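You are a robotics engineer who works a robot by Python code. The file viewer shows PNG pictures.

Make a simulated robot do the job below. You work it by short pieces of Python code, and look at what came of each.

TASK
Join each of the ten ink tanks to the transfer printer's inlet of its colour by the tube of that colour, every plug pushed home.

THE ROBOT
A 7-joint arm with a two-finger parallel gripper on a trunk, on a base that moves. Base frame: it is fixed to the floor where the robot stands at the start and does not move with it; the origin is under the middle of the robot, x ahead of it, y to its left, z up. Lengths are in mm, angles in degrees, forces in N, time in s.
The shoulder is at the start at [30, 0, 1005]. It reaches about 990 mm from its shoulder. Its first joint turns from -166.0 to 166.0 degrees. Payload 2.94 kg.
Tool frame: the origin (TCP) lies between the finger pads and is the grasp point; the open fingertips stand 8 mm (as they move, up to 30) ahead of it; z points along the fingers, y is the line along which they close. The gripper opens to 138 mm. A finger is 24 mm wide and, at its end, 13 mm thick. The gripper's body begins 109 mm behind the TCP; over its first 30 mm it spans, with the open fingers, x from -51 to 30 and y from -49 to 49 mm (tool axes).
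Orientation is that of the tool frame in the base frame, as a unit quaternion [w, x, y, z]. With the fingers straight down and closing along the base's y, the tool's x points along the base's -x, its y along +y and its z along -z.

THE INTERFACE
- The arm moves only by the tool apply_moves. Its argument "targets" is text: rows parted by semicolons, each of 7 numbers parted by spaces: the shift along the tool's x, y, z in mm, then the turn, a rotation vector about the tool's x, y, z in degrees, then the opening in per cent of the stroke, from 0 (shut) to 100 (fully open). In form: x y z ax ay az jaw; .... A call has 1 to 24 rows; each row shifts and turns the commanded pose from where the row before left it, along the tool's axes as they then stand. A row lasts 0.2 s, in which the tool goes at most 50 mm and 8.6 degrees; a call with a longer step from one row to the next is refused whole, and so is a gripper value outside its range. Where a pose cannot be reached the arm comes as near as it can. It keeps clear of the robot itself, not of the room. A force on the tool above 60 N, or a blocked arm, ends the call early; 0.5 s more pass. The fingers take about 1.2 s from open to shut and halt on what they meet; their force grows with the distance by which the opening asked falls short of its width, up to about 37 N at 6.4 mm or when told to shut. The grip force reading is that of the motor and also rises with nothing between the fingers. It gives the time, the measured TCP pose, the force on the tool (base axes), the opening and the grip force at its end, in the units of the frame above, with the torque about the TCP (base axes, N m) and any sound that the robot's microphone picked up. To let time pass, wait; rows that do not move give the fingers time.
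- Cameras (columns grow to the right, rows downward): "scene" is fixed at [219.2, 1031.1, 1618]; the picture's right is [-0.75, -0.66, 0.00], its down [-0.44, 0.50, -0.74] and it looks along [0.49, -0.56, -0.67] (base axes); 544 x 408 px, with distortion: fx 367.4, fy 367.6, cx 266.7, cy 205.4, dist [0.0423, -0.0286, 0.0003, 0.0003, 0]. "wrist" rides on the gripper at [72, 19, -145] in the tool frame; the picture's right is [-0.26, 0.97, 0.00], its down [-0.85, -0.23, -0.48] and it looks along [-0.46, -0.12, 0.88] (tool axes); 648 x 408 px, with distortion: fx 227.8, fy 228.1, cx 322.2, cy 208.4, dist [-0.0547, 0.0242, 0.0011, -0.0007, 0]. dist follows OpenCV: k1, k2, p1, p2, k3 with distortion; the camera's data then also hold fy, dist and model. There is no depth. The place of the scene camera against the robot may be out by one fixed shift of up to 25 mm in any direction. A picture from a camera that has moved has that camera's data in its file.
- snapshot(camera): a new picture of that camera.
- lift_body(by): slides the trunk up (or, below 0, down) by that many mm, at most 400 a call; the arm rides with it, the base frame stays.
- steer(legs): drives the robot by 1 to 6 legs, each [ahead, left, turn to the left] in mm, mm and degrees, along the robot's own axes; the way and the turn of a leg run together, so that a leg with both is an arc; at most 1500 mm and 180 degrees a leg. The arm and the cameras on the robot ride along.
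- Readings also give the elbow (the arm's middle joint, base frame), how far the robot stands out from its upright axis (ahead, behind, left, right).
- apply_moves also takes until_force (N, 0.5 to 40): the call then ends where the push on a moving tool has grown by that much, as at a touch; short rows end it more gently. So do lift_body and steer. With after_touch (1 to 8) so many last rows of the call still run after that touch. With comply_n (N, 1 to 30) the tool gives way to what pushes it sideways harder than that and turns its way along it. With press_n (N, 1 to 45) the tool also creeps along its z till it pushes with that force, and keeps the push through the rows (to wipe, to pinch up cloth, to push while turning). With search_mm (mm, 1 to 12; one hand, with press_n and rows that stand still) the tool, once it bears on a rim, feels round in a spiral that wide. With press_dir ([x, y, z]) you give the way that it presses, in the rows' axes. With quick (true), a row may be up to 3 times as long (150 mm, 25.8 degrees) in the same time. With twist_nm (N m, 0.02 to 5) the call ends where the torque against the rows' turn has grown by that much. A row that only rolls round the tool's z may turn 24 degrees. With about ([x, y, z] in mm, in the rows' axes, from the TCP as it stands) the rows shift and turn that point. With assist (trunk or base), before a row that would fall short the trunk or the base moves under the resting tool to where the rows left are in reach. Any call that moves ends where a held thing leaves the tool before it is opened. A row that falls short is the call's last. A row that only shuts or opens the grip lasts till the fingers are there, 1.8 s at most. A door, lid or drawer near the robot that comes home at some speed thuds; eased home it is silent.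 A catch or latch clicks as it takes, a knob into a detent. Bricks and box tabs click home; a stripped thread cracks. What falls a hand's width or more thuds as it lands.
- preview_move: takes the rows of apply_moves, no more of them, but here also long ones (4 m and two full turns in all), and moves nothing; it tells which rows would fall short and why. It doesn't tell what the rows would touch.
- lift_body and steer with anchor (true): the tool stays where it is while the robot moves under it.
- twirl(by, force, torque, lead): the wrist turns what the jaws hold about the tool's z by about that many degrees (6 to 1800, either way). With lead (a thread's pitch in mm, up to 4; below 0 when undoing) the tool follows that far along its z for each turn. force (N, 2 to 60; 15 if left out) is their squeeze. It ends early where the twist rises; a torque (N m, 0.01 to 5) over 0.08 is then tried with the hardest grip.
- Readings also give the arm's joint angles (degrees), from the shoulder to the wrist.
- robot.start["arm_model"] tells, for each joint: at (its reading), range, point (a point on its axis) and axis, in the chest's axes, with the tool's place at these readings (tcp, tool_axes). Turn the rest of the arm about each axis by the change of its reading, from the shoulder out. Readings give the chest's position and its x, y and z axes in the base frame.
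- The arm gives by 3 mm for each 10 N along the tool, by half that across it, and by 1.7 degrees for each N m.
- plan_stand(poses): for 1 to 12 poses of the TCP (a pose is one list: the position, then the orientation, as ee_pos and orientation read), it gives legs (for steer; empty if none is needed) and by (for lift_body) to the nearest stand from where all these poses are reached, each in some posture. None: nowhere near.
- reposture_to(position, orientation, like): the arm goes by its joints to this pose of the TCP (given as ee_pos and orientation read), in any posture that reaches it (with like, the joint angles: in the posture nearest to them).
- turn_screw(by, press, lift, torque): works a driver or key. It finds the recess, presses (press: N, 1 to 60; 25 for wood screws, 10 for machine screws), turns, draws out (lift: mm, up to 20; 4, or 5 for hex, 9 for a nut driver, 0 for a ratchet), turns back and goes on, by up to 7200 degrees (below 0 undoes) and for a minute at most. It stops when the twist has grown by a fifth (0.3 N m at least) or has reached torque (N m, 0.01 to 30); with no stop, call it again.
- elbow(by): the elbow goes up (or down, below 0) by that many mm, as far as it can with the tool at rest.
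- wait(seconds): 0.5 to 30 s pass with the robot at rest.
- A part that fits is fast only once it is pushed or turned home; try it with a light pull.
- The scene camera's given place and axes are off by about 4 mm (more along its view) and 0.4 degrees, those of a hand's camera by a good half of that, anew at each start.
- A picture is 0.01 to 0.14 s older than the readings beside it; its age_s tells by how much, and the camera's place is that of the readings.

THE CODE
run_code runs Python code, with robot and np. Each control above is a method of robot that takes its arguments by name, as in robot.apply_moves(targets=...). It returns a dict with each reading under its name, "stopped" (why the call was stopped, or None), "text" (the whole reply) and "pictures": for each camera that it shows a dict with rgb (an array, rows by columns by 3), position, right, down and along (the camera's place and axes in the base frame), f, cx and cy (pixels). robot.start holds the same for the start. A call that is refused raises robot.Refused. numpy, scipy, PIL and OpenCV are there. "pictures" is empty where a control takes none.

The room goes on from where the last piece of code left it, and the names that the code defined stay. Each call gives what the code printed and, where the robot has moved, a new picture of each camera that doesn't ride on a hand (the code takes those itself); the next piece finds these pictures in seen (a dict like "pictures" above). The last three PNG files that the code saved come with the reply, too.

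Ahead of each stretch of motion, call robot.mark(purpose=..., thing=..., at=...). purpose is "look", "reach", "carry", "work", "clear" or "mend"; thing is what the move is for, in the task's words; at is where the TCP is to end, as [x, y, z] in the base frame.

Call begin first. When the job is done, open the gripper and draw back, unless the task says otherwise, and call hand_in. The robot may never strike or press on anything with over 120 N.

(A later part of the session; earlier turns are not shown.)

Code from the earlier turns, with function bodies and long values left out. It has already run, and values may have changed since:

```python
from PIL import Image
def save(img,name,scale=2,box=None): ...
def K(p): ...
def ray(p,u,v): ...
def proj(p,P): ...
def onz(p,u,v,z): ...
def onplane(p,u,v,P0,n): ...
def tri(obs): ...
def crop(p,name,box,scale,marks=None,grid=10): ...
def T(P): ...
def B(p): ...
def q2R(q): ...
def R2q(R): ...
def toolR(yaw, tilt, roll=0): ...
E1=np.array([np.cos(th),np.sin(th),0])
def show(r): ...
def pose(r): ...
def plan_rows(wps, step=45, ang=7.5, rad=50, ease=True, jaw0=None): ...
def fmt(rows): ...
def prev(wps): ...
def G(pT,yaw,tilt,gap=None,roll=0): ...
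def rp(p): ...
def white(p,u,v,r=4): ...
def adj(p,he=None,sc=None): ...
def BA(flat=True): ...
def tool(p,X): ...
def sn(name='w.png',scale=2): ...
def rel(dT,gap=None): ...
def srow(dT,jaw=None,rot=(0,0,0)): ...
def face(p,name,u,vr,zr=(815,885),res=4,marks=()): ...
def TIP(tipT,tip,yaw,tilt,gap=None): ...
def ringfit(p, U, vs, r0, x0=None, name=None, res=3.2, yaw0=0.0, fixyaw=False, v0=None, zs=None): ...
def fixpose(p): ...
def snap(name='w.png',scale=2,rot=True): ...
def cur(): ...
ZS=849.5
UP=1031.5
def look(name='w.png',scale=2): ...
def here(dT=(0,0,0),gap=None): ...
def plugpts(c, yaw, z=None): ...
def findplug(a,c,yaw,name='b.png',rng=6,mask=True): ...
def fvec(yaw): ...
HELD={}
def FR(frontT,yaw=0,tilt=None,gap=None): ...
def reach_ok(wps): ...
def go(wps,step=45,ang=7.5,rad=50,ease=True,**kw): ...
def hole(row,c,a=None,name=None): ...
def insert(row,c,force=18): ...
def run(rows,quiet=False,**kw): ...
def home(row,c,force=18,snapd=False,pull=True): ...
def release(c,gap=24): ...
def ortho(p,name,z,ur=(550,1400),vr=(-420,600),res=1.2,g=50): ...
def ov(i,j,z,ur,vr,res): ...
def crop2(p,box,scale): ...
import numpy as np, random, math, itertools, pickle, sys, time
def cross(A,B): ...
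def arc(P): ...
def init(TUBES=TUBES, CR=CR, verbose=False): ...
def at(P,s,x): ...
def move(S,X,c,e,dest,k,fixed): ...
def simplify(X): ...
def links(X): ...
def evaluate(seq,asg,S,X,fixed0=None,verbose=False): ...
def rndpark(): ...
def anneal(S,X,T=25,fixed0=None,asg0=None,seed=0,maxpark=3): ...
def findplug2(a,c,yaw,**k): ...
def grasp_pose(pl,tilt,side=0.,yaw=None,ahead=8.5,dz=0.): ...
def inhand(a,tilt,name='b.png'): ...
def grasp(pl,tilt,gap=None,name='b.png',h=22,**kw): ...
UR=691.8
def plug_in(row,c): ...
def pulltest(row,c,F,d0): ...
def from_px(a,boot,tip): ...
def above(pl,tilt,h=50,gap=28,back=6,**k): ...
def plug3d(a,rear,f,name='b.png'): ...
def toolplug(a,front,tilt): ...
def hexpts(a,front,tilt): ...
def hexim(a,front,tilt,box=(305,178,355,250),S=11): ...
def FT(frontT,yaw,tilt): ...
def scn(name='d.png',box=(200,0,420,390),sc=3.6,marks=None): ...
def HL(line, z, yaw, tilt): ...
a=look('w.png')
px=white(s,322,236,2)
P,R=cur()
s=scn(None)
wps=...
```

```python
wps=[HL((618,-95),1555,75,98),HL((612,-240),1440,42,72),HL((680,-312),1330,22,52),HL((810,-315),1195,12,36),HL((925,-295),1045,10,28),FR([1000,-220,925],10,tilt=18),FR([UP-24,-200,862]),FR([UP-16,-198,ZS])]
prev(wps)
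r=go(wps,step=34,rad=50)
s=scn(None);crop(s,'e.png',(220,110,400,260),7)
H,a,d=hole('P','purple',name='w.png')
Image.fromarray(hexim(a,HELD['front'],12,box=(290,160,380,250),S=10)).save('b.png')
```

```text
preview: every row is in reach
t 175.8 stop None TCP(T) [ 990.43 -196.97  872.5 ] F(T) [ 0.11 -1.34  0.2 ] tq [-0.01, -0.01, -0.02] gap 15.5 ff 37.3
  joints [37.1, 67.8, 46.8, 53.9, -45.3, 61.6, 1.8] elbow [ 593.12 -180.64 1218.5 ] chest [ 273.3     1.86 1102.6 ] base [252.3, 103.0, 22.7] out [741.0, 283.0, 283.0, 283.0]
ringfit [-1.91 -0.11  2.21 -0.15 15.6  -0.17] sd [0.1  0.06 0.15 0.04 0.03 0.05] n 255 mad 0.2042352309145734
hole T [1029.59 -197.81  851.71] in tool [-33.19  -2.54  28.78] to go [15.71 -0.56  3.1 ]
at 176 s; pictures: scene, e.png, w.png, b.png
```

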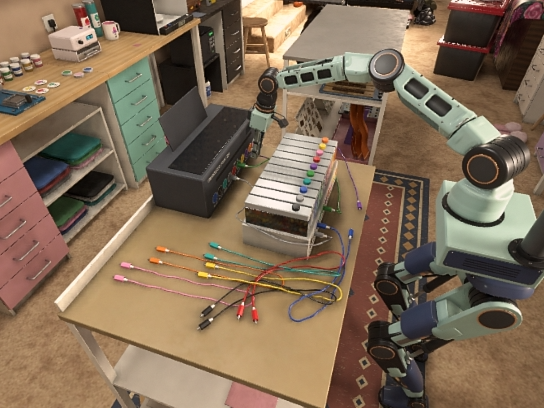

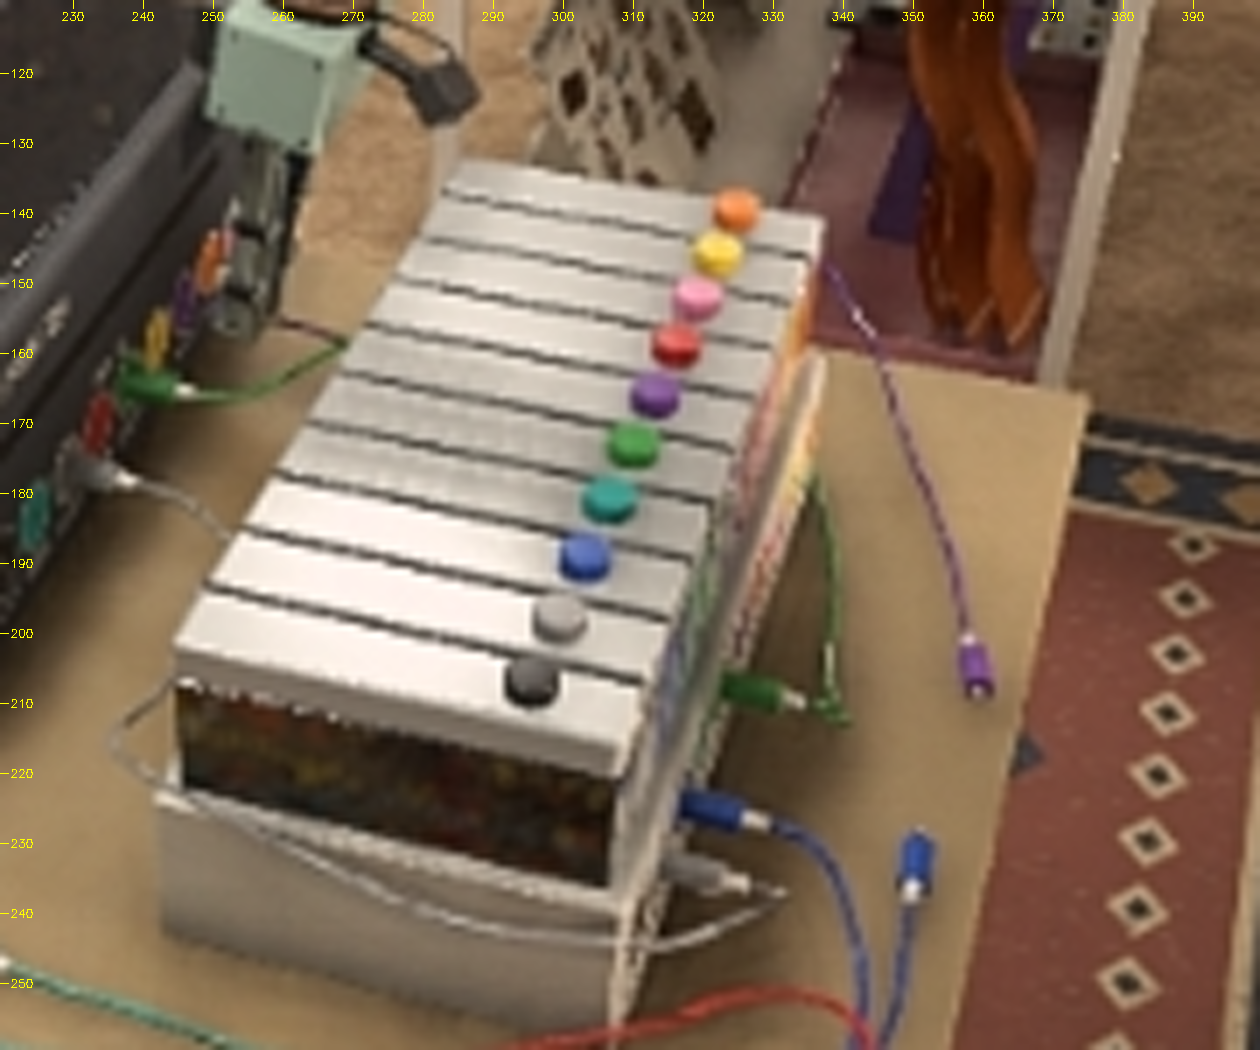

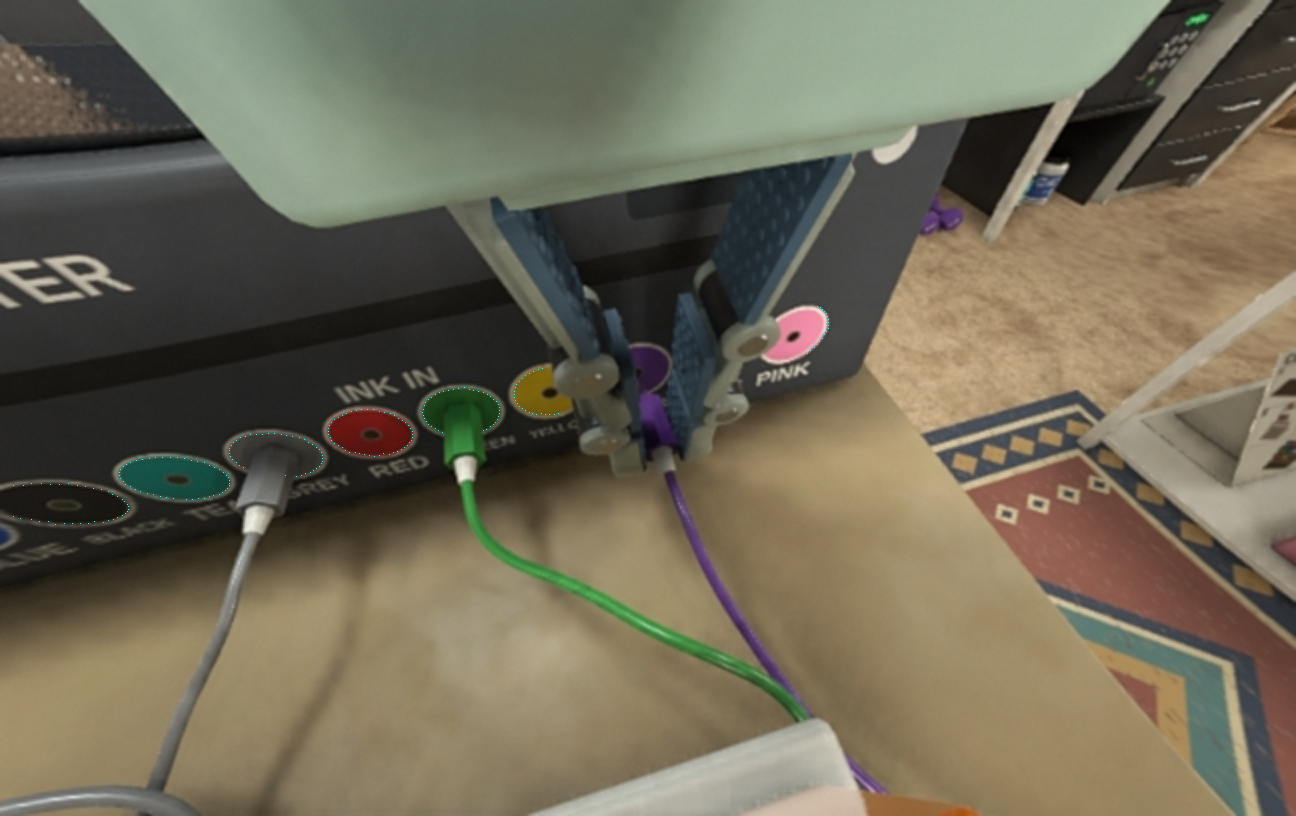

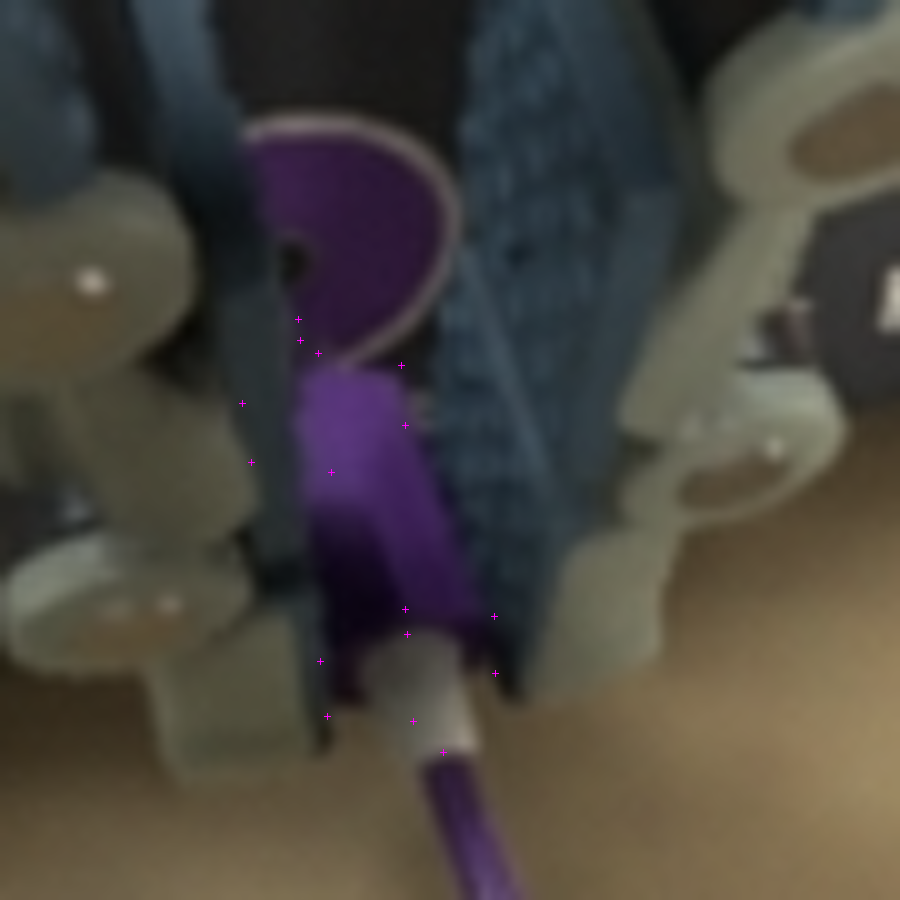

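```python
ok=plug_in('P','purple')
s=scn(None);print(T(onz(s,358.3,201,806)),T(onz(s,359.5,208.5,806)))
```

```text
ringfit [-1.91 -0.11  2.21 -0.15 15.6  -0.17] sd [0.1  0.06 0.15 0.04 0.03 0.05] n 255 mad 0.2042352309145734
hole T [1029.59 -197.81  851.71] in tool [-33.19  -2.54  28.78] to go [15.71 -0.56  3.1 ]
F [-0.72  1.69 -1.  ]
ringfit [-1.49 -0.01  2.95 -0.15 15.6  -0.02] sd [0.09 0.06 0.15 0.03 0.03 0.05] n 257 mad 0.16196802630171803
hole T [1030.01 -197.71  852.45] in tool [-24.25  -2.44  29.53] to go [ 7.1  -0.44  0.55]
  >> ['heard: snap']
F [-12.03   1.73  -1.1 ] snap True
ringfit [-0.6  -1.19  1.92 -0.14 15.64 -0.19] sd [0.1  0.07 0.15 0.03 0.03 0.05] n 267 mad 0.19397934963566144
hole T [1030.9  -198.89  851.42] in tool [-15.64  -2.46  27.51] to go [-1.74 -0.46  0.84]
pull 7.473021730301234 [ 6.63 -0.09 -5.14]
ringfit [-2.46  1.63  1.99 -0.1  15.66 -0.2 ] sd [0.09 0.06 0.14 0.03 0.03 0.05] n 264 mad 0.20270727098747357
hole T [1029.04 -196.07  851.49] in tool [-15.62  -2.51  27.42] to go [-1.79 -0.51  0.89]
HELD
[ 593.46 -106.24  806.  ] [584.1  -69.87 806.  ]
at 180 s; pictures: scene
```

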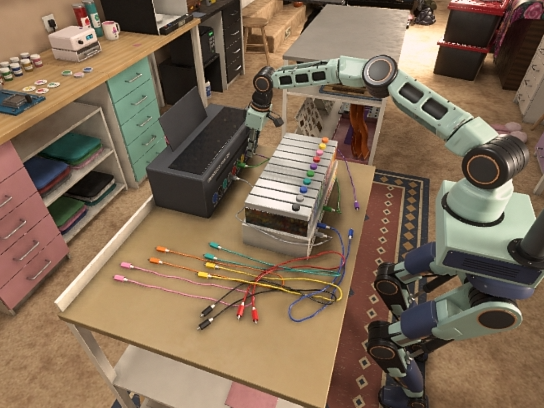

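```python
def pulltest(row,c,F,d0):
    b=-F[0]*.40+1.5
    r=run([srow([-b/3,0,0])]*3+[srow([0,0,0])]*3,quiet=True);Fm=T(r['mean force']);print('pull',b,Fm);pop='pop' in r['text']
    if Fm[0]<1.2 and not pop:
        b=(3-Fm[0])*.6;r=run([srow([-b,0,0])]+[srow([0,0,0])]*3,quiet=True);Fm=T(r['mean force']);print('pull more',b,Fm);pop='pop' in r['text']
    H,a,d=hole(row,c);ok=not pop and abs(d[0]-d0[0])<.8 and Fm[0]>1
    print('HELD' if ok else 'CHECK');return ok
pl=np.array([592,-101,103.])
release('purple')
robot.mark(purpose='reach',thing='purple tube, second plug',at=list(grasp_pose(pl,10,dz=-1.3)[0]))
wps=[here((-12,0,70)),G([915,-205,1015],10,12,28),G([680,-170,1010],70,10),above(pl,10,h=45)]
r=go(wps,rad=60)
a=look('w.png')
pl=findplug2(a,pl[:2],pl[2])
```

```text
t 185.2 stop None TCP(T) [ 589.09 -104.92  878.9 ] F(T) [ 0.21  0.24 -0.7 ] tq [0.0, 0.0, 0.01] gap 27.4 ff 0.0
  joints [92.6, 51.0, 79.2, 134.3, -53.3, 54.6, -78.5] elbow [ 328.29 -279.   1326.7 ] chest [ 273.76    2.21 1104.1 ] base [252.4, 103.0, 22.7] out [377.0, 283.0, 283.0, 361.0]
plug rear [594.   -93.25 103.  ] score 2.39
plug rear [594.   -93.25 103.  ] score 2.39
at 185 s; pictures: scene, w.png, b.png
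```

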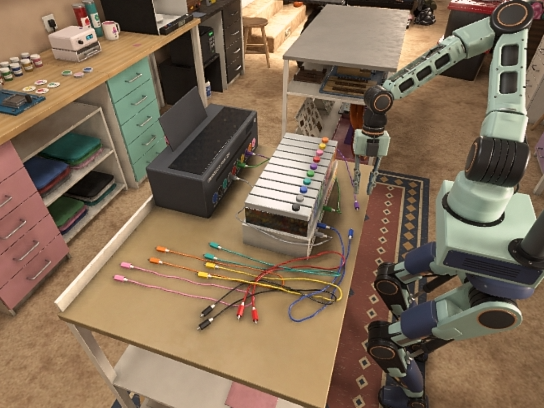

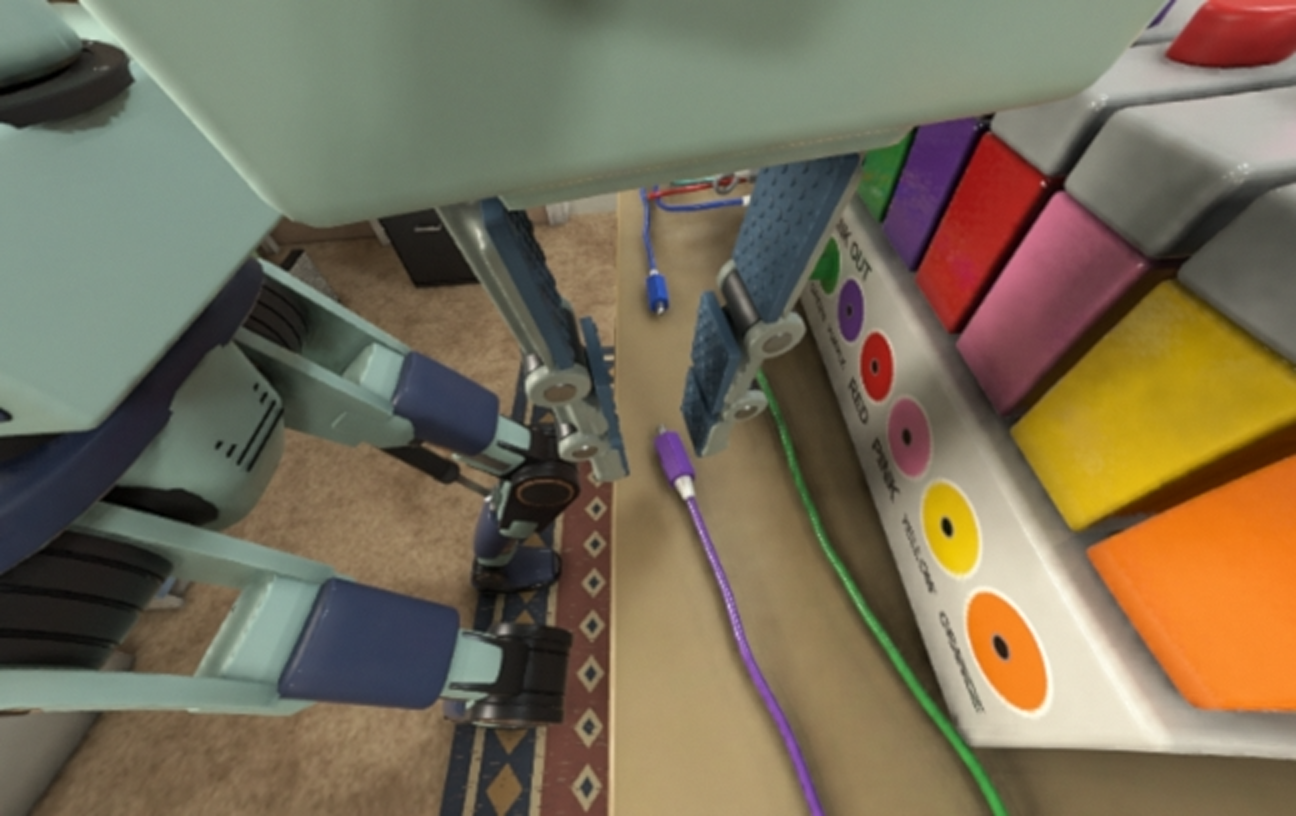

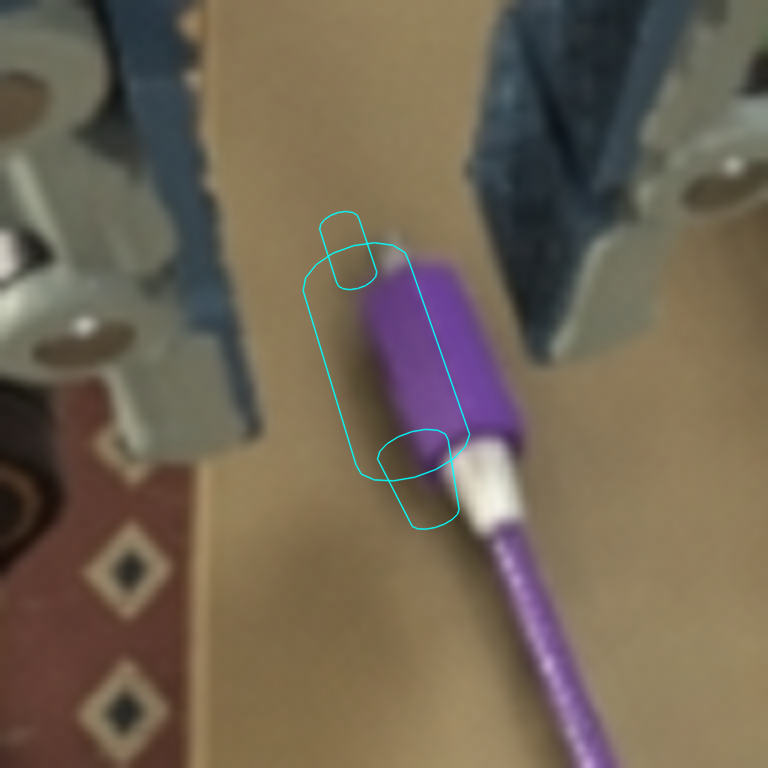

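```python
pl=findplug2(a,[601,-93],106,mask=False)
if abs(pl[0]-601)<4 and abs(pl[1]+93)<5:
    import shutil;shutil.copy('b.png','c.png')
    a=grasp(pl,10,gap=26,dz=-1.3);print(HELD)
```

```text
plug rear [594.75 -93.   109.  ] score 2.44
plug rear [601.75 -95.   105.25] score 2.63
t 187.1 stop None TCP(T) [599.31 -94.05 835.1 ] F(T) [-1.17 -1.04  5.  ] tq [0.03, 0.06, -0.01] gap 14.3 ff 36.9
  joints [84.5, 53.8, 70.3, 134.3, -60.7, 49.2, -74.8] elbow [ 366.23 -289.47 1308.7 ] chest [ 273.54    2.19 1104.1 ] base [252.3, 103.0, 22.7] out [388.0, 283.0, 283.0, 370.0]
grasp err [-1.87 -1.05  2.95]
plug rear [599.73 -95.44 105.95] score 1.80
front in tool [-18.28  -1.8   31.82] yaw diff 0.75
{'tilt': 10, 'front': array([-18.28,  -2.  ,  31.82])}
at 187 s; pictures: scene, c.png, b.png
```

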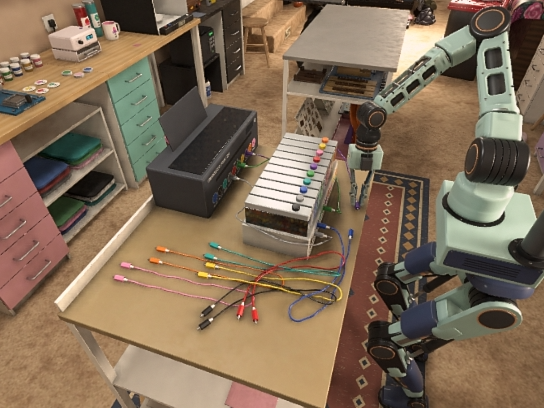

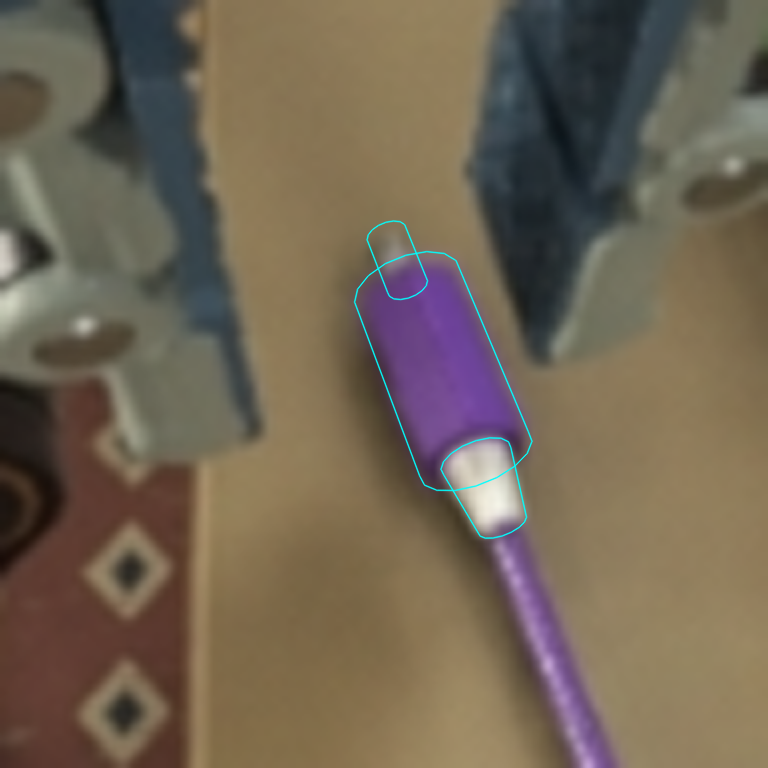

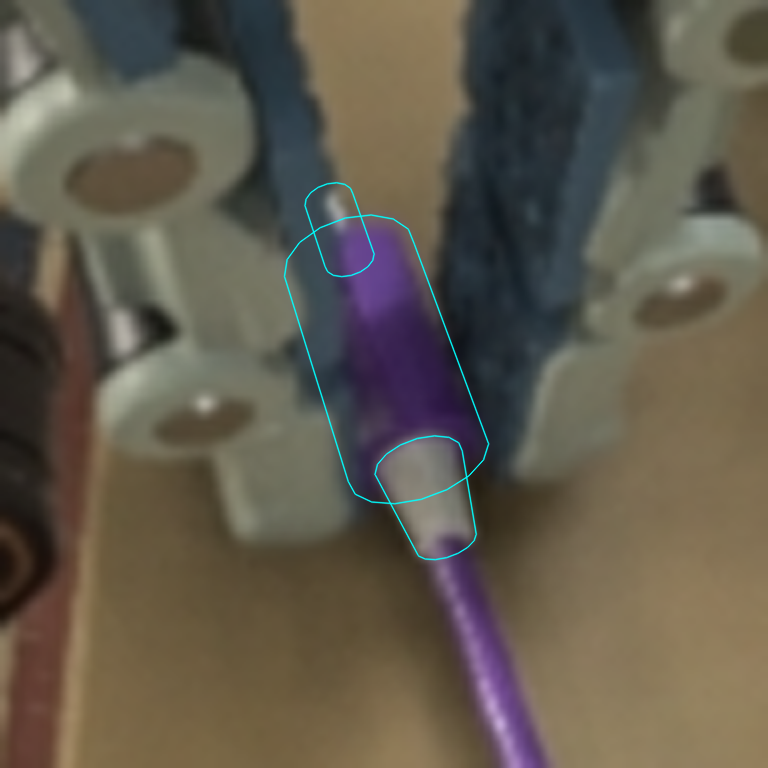

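```python
wps=[here((0,5,35)),FR([630,-45,880],50),FR([UR-22,-30,872],0),FR([UR-16,-29,ZS])]
robot.mark(purpose='carry',thing='purple tube, second plug',at=list(wps[-1][0]))
r=go(wps,step=30,rad=25)
H,a,d=hole('R','purple',name='w.png')
Image.fromarray(hexim(a,HELD['front'],HELD['tilt'],box=(290,160,380,250),S=10)).save('b.png')
s=scn(None);rear,f=toolplug(a,HELD['front'],HELD['tilt'])
crop(s,'d.png',(310,175,360,225),16,marks=proj(s,B(np.array([rear-f*10,rear-f*5,rear,rear+f*27,rear+f*36]))))
```

```text
t 191.2 stop None TCP(T) [653.98 -27.06 875.7 ] F(T) [ 0.69  0.37 -0.2 ] tq [0.01, -0.01, 0.0] gap 14.3 ff 37.2
  joints [49.4, 19.9, 46.8, 140.2, -42.0, 20.3, 33.7] elbow [ 419.22  -89.45 1435.1 ] chest [ 273.61    2.38 1103.6 ] base [252.4, 103.0, 22.7] out [409.0, 283.0, 283.0, 283.0]
ringfit [ 0.03 -0.54 -0.7   0.1  15.78  0.21] sd [0.04 0.06 0.06 0.02 0.03 0.03] n 288 mad 0.15434595325246472
hole T [691.83 -29.24 848.8 ] in tool [-32.35  -2.42  32.18] to go [13.92 -0.34  2.12]
at 191 s; pictures: scene, w.png, b.png, d.png
```

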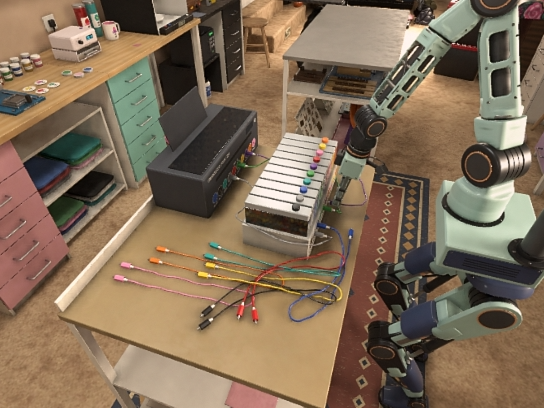

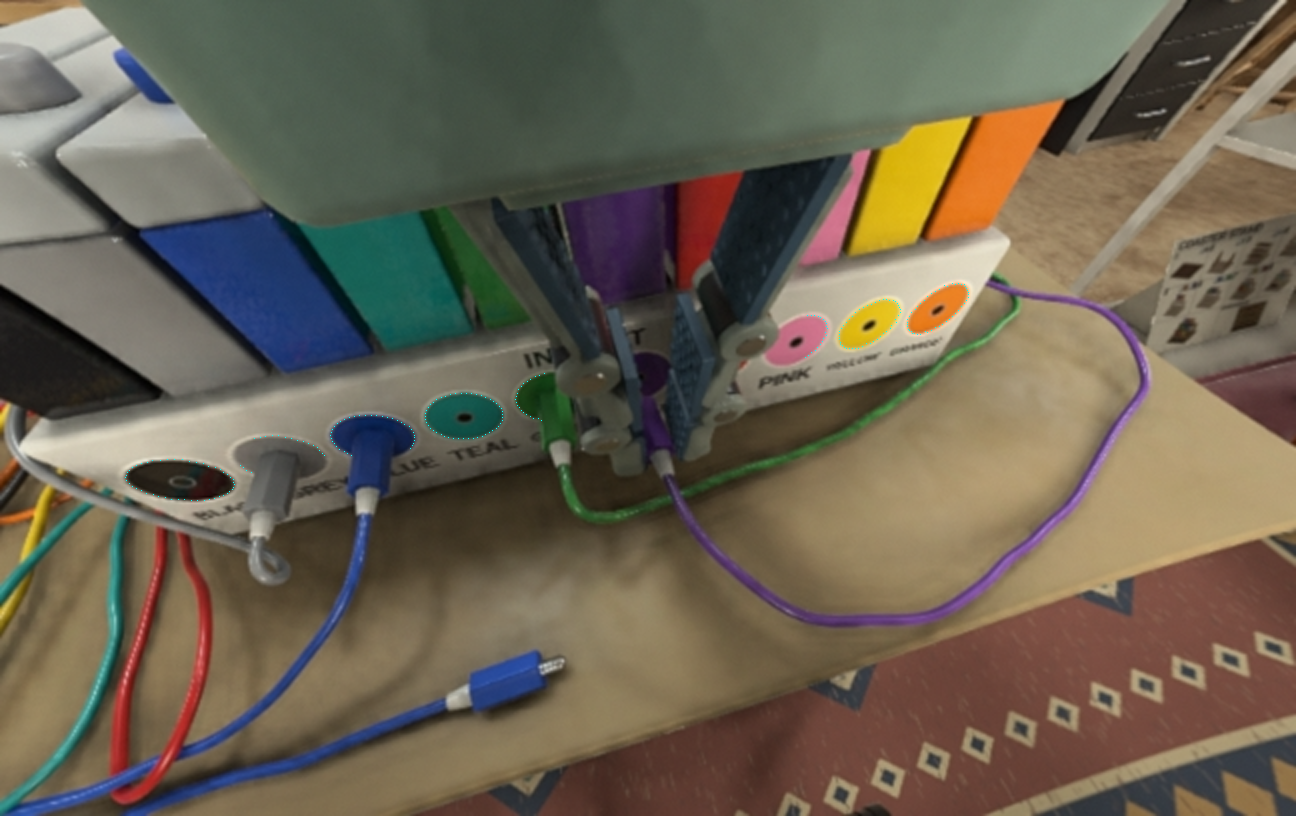

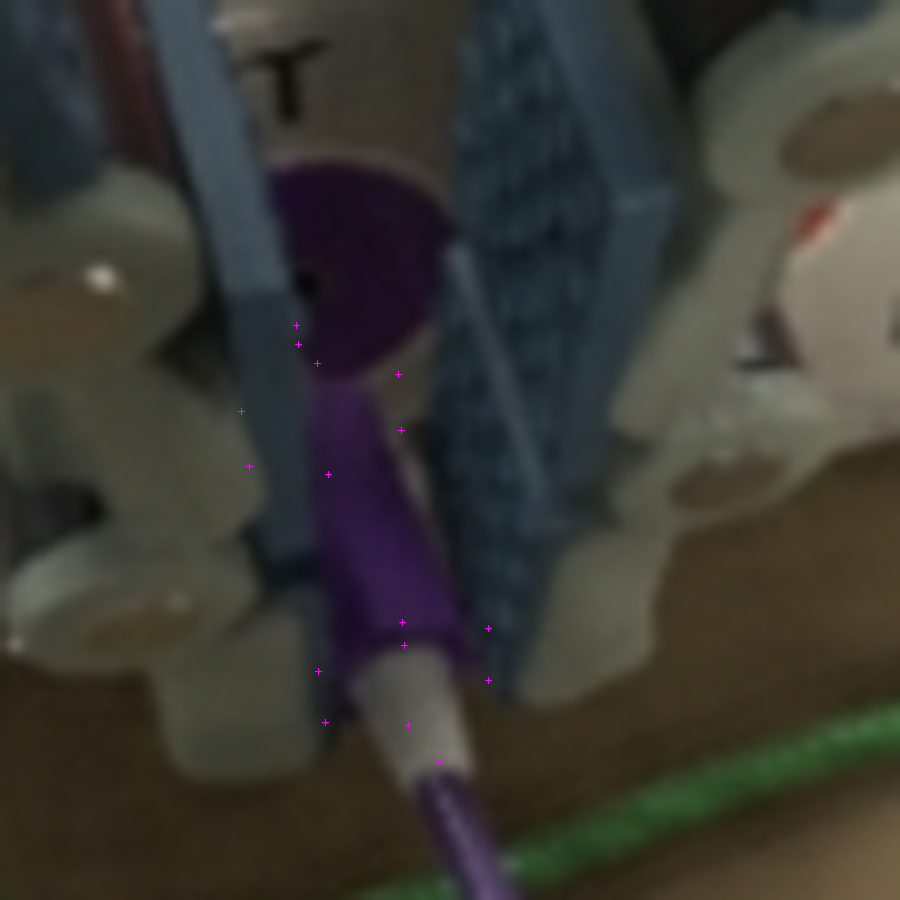

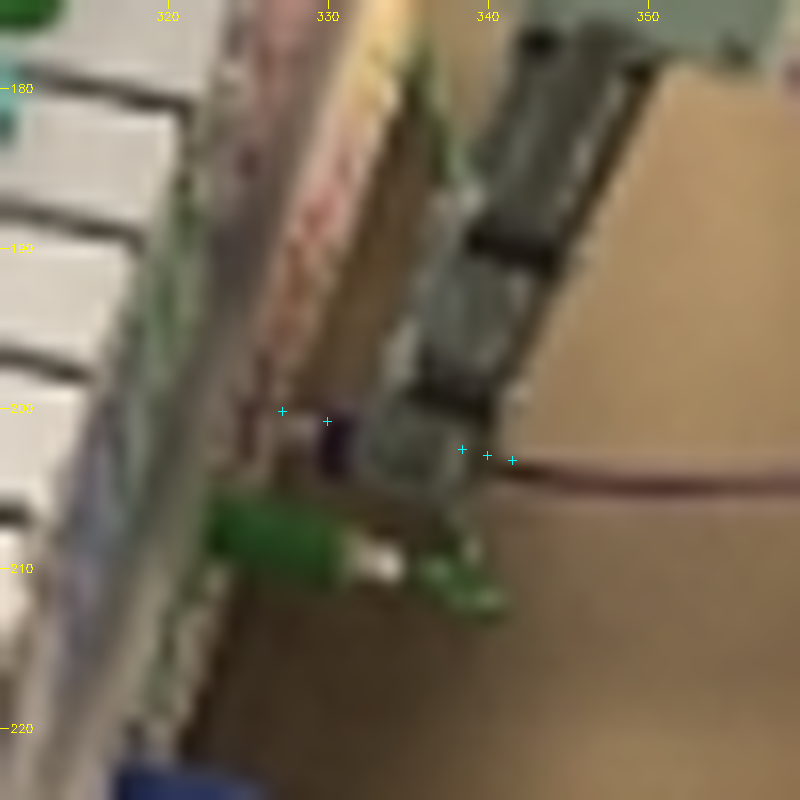

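```python
HELD['front']=np.array([-18.2,-2.3,32.6])
def plug_in2(row,c,force=18):
    H,a,d=hole(row,c)
    assert abs(d[1])<7 and abs(d[2])<7 and 10.5<d[0]<30,d
    robot.mark(purpose='work',thing='%s tube plug into the %s'%(c,'printer inlet' if row=='P' else 'tank outlet'),at=list(cur()[0]+B(d)))
    r=run([srow([(d[0]-10)*.6,d[1],d[2]]),srow([(d[0]-10)*.4,0,0]),srow([2.5,0,0]),srow([2.5,0,0])],quiet=True,until_force=7)
    F=T(r['wrist_force']);snapd='snap' in r['text'];print('F',F,r['stopped'])
    H,a,d=hole(row,c)
    if d[0]<7.6 and not r['stopped'] and np.abs(F).max()<4.5: res=home(row,c,force,snapd)
    else:
        r=run([srow([0,0,0])]*6,quiet=True,press_n=force,press_dir=list(cur()[1].T@E1),search_mm=3)
        snapd|='snap' in r['text'];F=T(r['wrist_force']);print('search: F',F,'snap',snapd);H,a,d0=hole(row,c)
        res=(F,d0) if snapd else False
    return pulltest(row,c,*res) if res else False
ok=plug_in2('R','purple')
a=look('w.png')
```

```text
ringfit [ 0.03 -0.54 -0.7   0.1  15.78  0.21] sd [0.04 0.06 0.06 0.02 0.03 0.03] n 288 mad 0.15434595325246472
hole T [691.83 -29.24 848.8 ] in tool [-32.35  -2.42  32.18] to go [13.85 -0.04  2.9 ]
F [-1.67 -0.94 -0.5 ] None
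ringfit [ 0.38  0.29  1.93  0.1  15.76  0.18] sd [0.04 0.06 0.06 0.02 0.03 0.03] n 283 mad 0.13495785530995263
hole T [692.18 -28.41 851.43] in tool [-25.06  -1.24  34.32] to go [ 7.05  1.08 -0.52]
  >> ['heard: snap']
F [-13.93  -1.38   0.5 ] snap True
ringfit [ 1.24  0.42  1.2   0.01 15.75  0.1 ] sd [0.04 0.07 0.06 0.02 0.03 0.03] n 294 mad 0.20633953827366103
hole T [693.04 -28.28 850.7 ] in tool [-17.81  -1.12  32.61] to go [-0.39  1.18 -0.08]
pull 7.072809061532638 [-2.47 -0.26 -0.23]
pull more 3.279045773918233 [ 3.12 -0.98 -1.31]
ringfit [-1.    0.04  0.    0.15 15.76  0.3 ] sd [0.04 0.06 0.06 0.02 0.03 0.03] n 294 mad 0.1704839796642297
hole T [690.8  -28.66 849.5 ] in tool [-17.76  -1.24  32.81] to go [-0.39  1.06 -0.29]
HELD
at 196 s; pictures: scene, w.png
```

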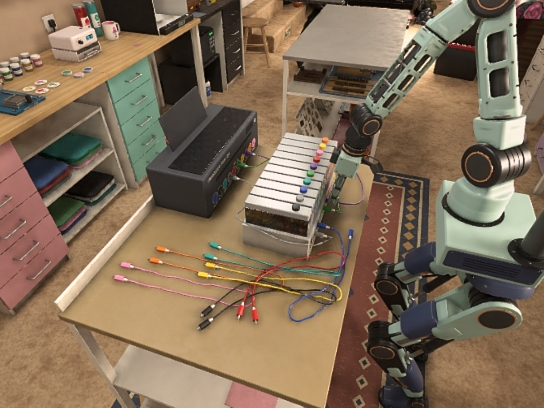

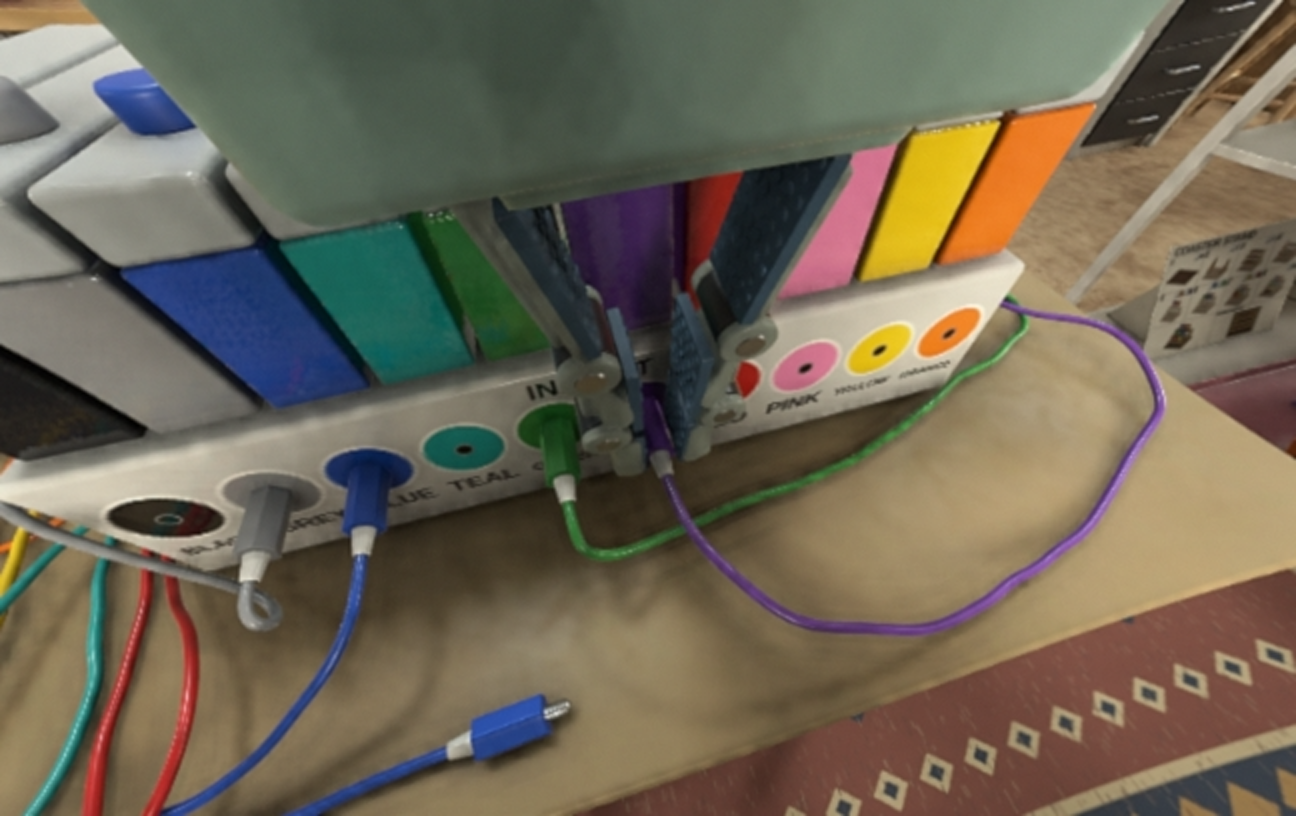

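```python
s=scn(None)
crop(s,'e.png',(190,235,300,335),13)
crop(s,'d.png',(275,235,365,330),14)
ortho(s,'o.png',804,ur=(540,1000),vr=(0,560),res=2.5)
```

```text
at 196 s; pictures: e.png, d.png, o.png
```

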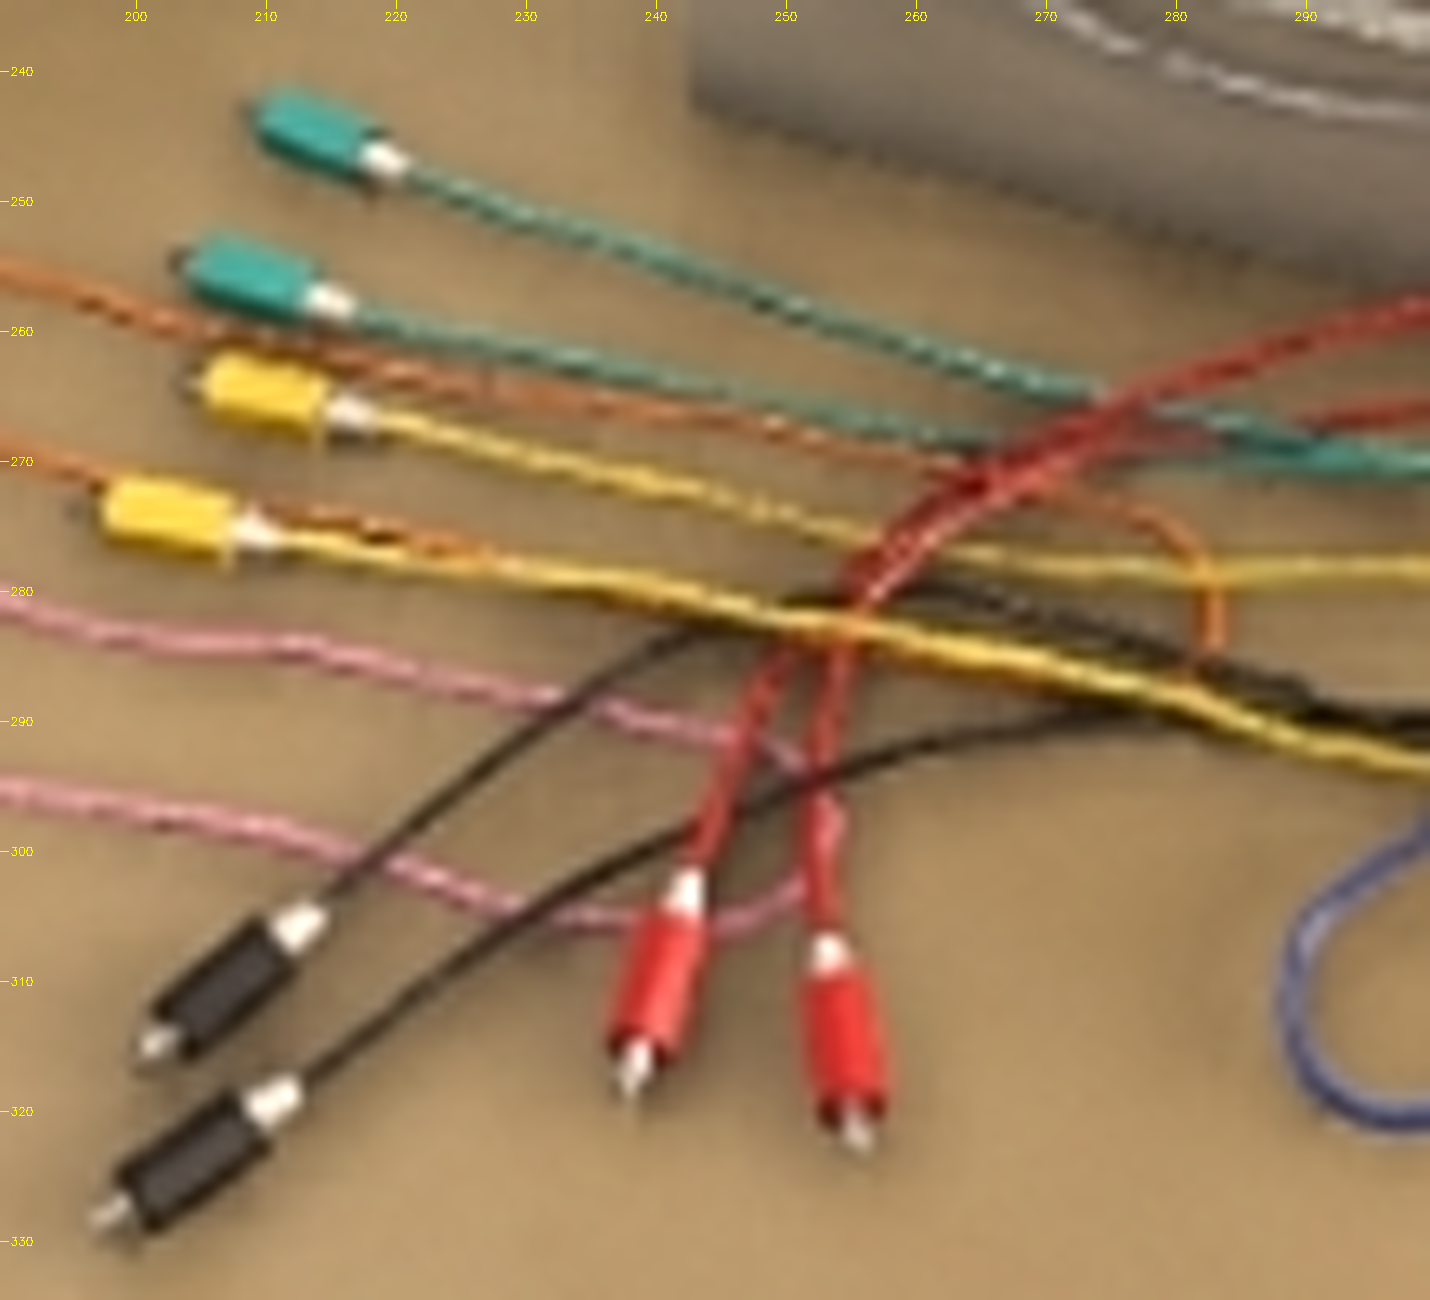

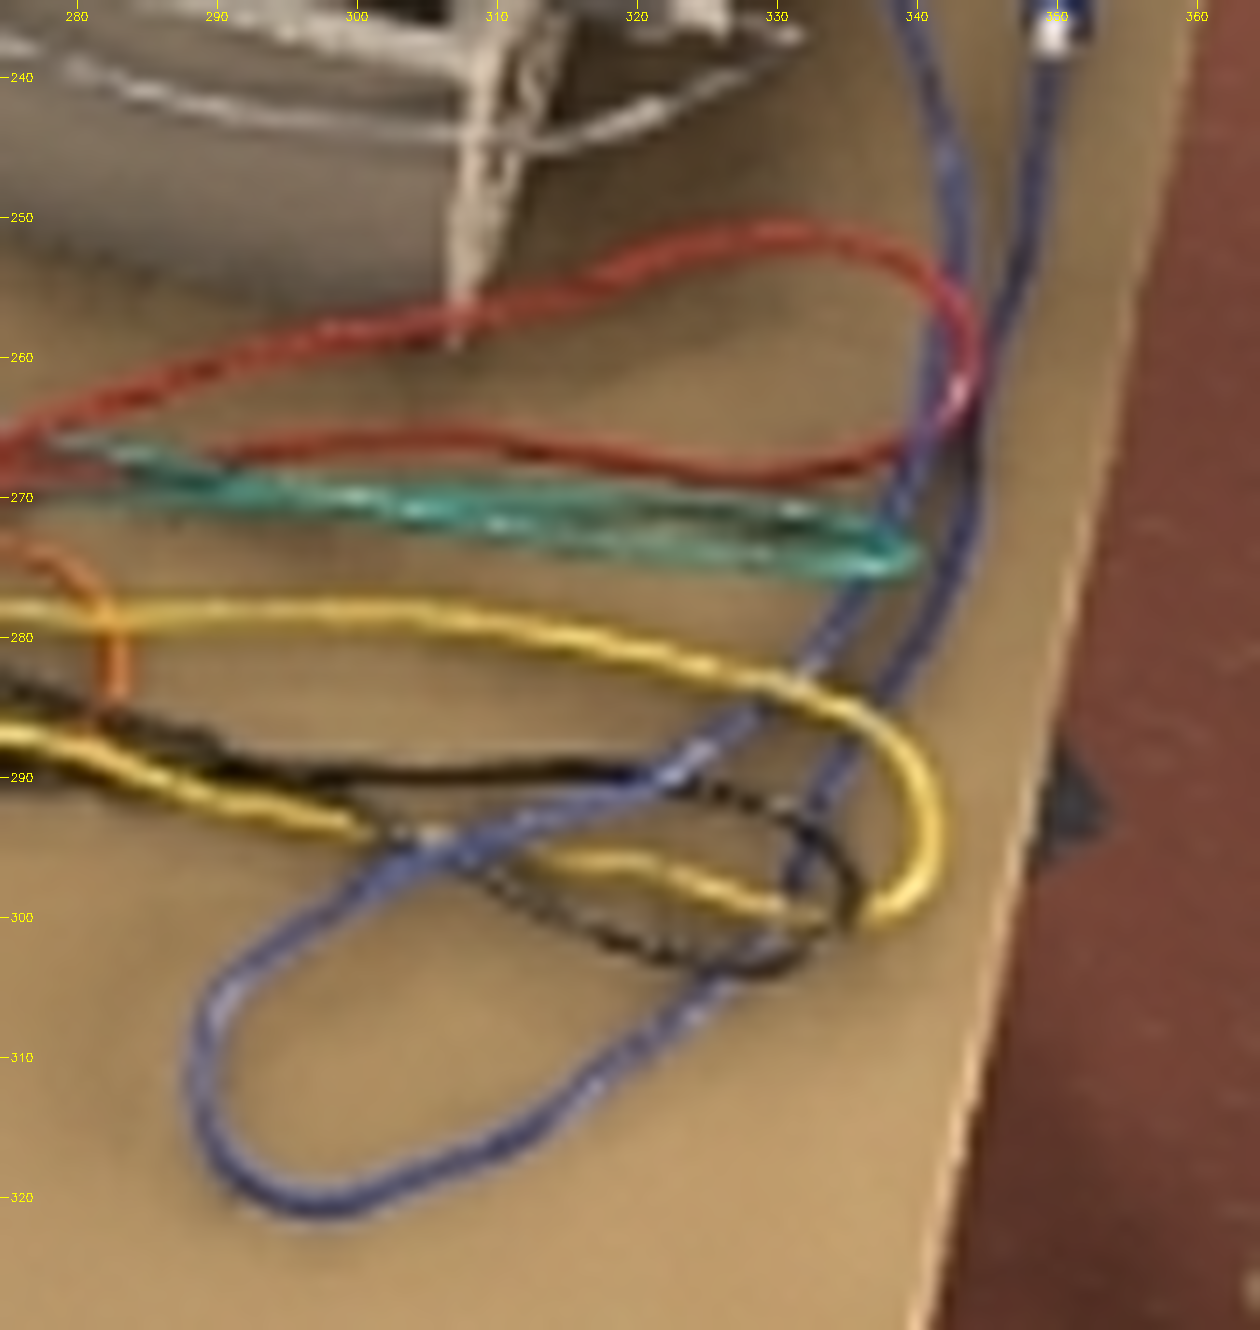

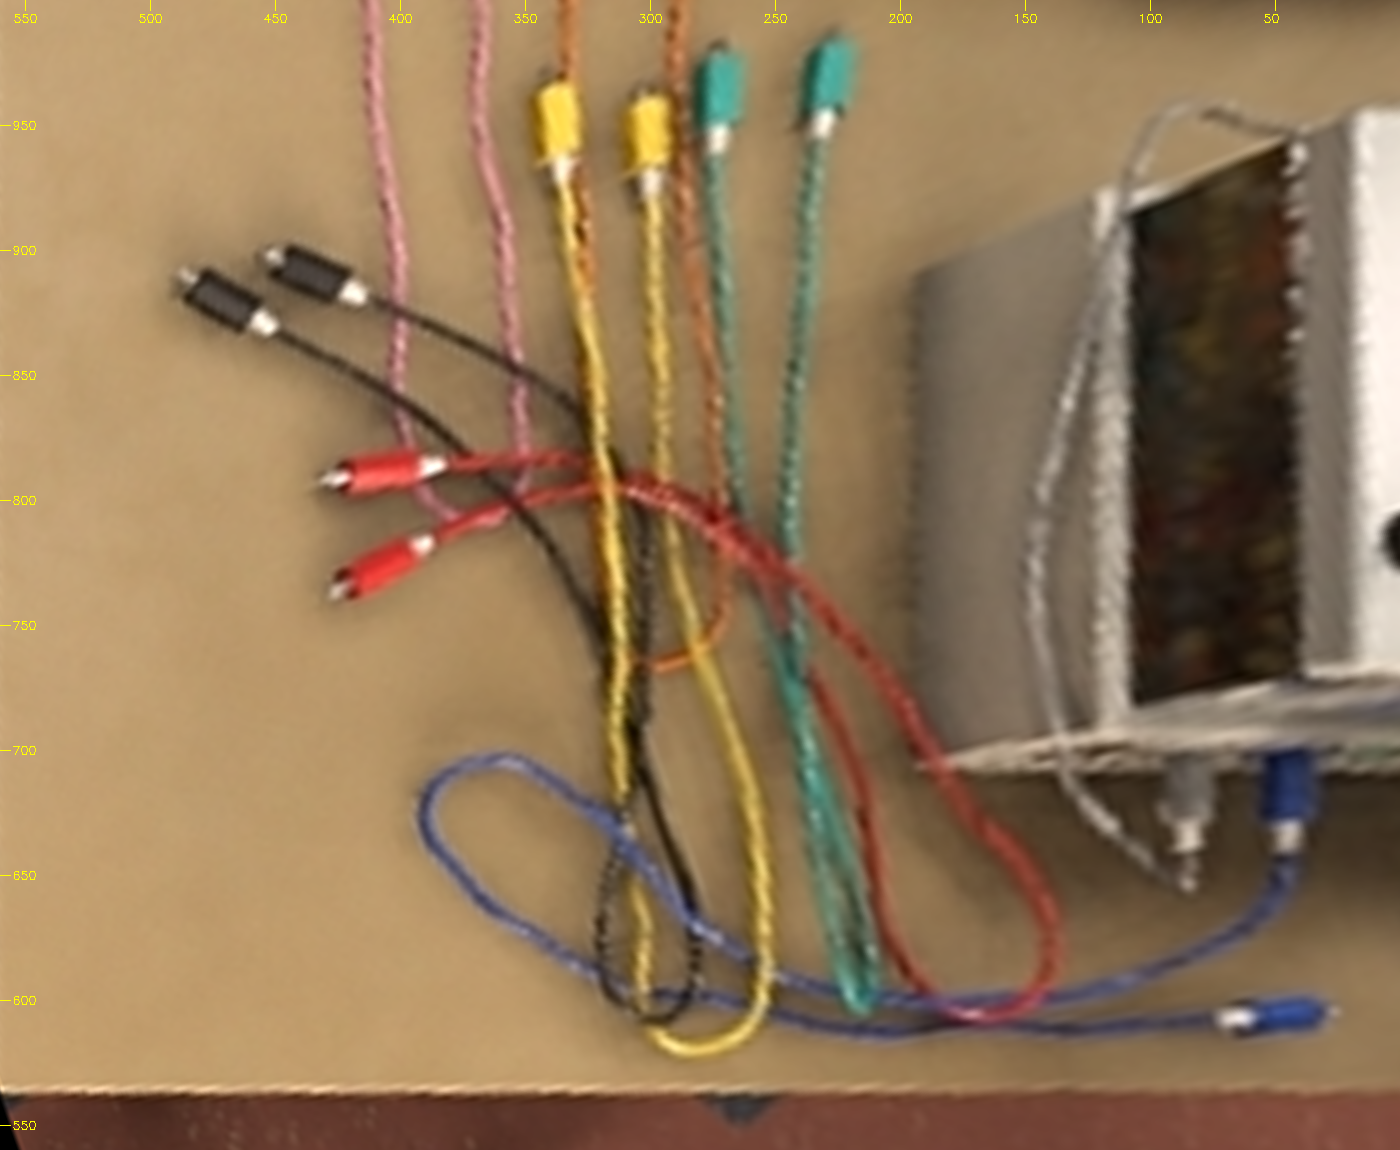

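```python
release('purple')
robot.mark(purpose='reach',thing='yellow tube plug',at=list(B([935,335,832])))
wps=[here((-8,0,55)),G([655,150,935],0,8,28),G([690,265,930],0,4)]
r=go(wps,rad=50)
a=look('w.png')
ortho(a,'o.png',804,ur=(560,1000),vr=(40,520),res=3)
```

```text
t 199.1 stop None TCP(T) [687.56 263.74 957.3 ] F(T) [ 0.24  0.33 -0.3 ] tq [0.05, -0.02, 0.0] gap 28.1 ff 0.1
  joints [8.2, 30.6, 54.6, 109.5, -34.6, 53.7, 63.5] elbow [ 506.64    1.74 1400.8 ] chest [ 272.63    1.26 1102.2 ] base [252.3, 103.0, 22.7] out [459.0, 283.0, 307.0, 283.0]
at 199 s; pictures: scene, w.png, o.png
```

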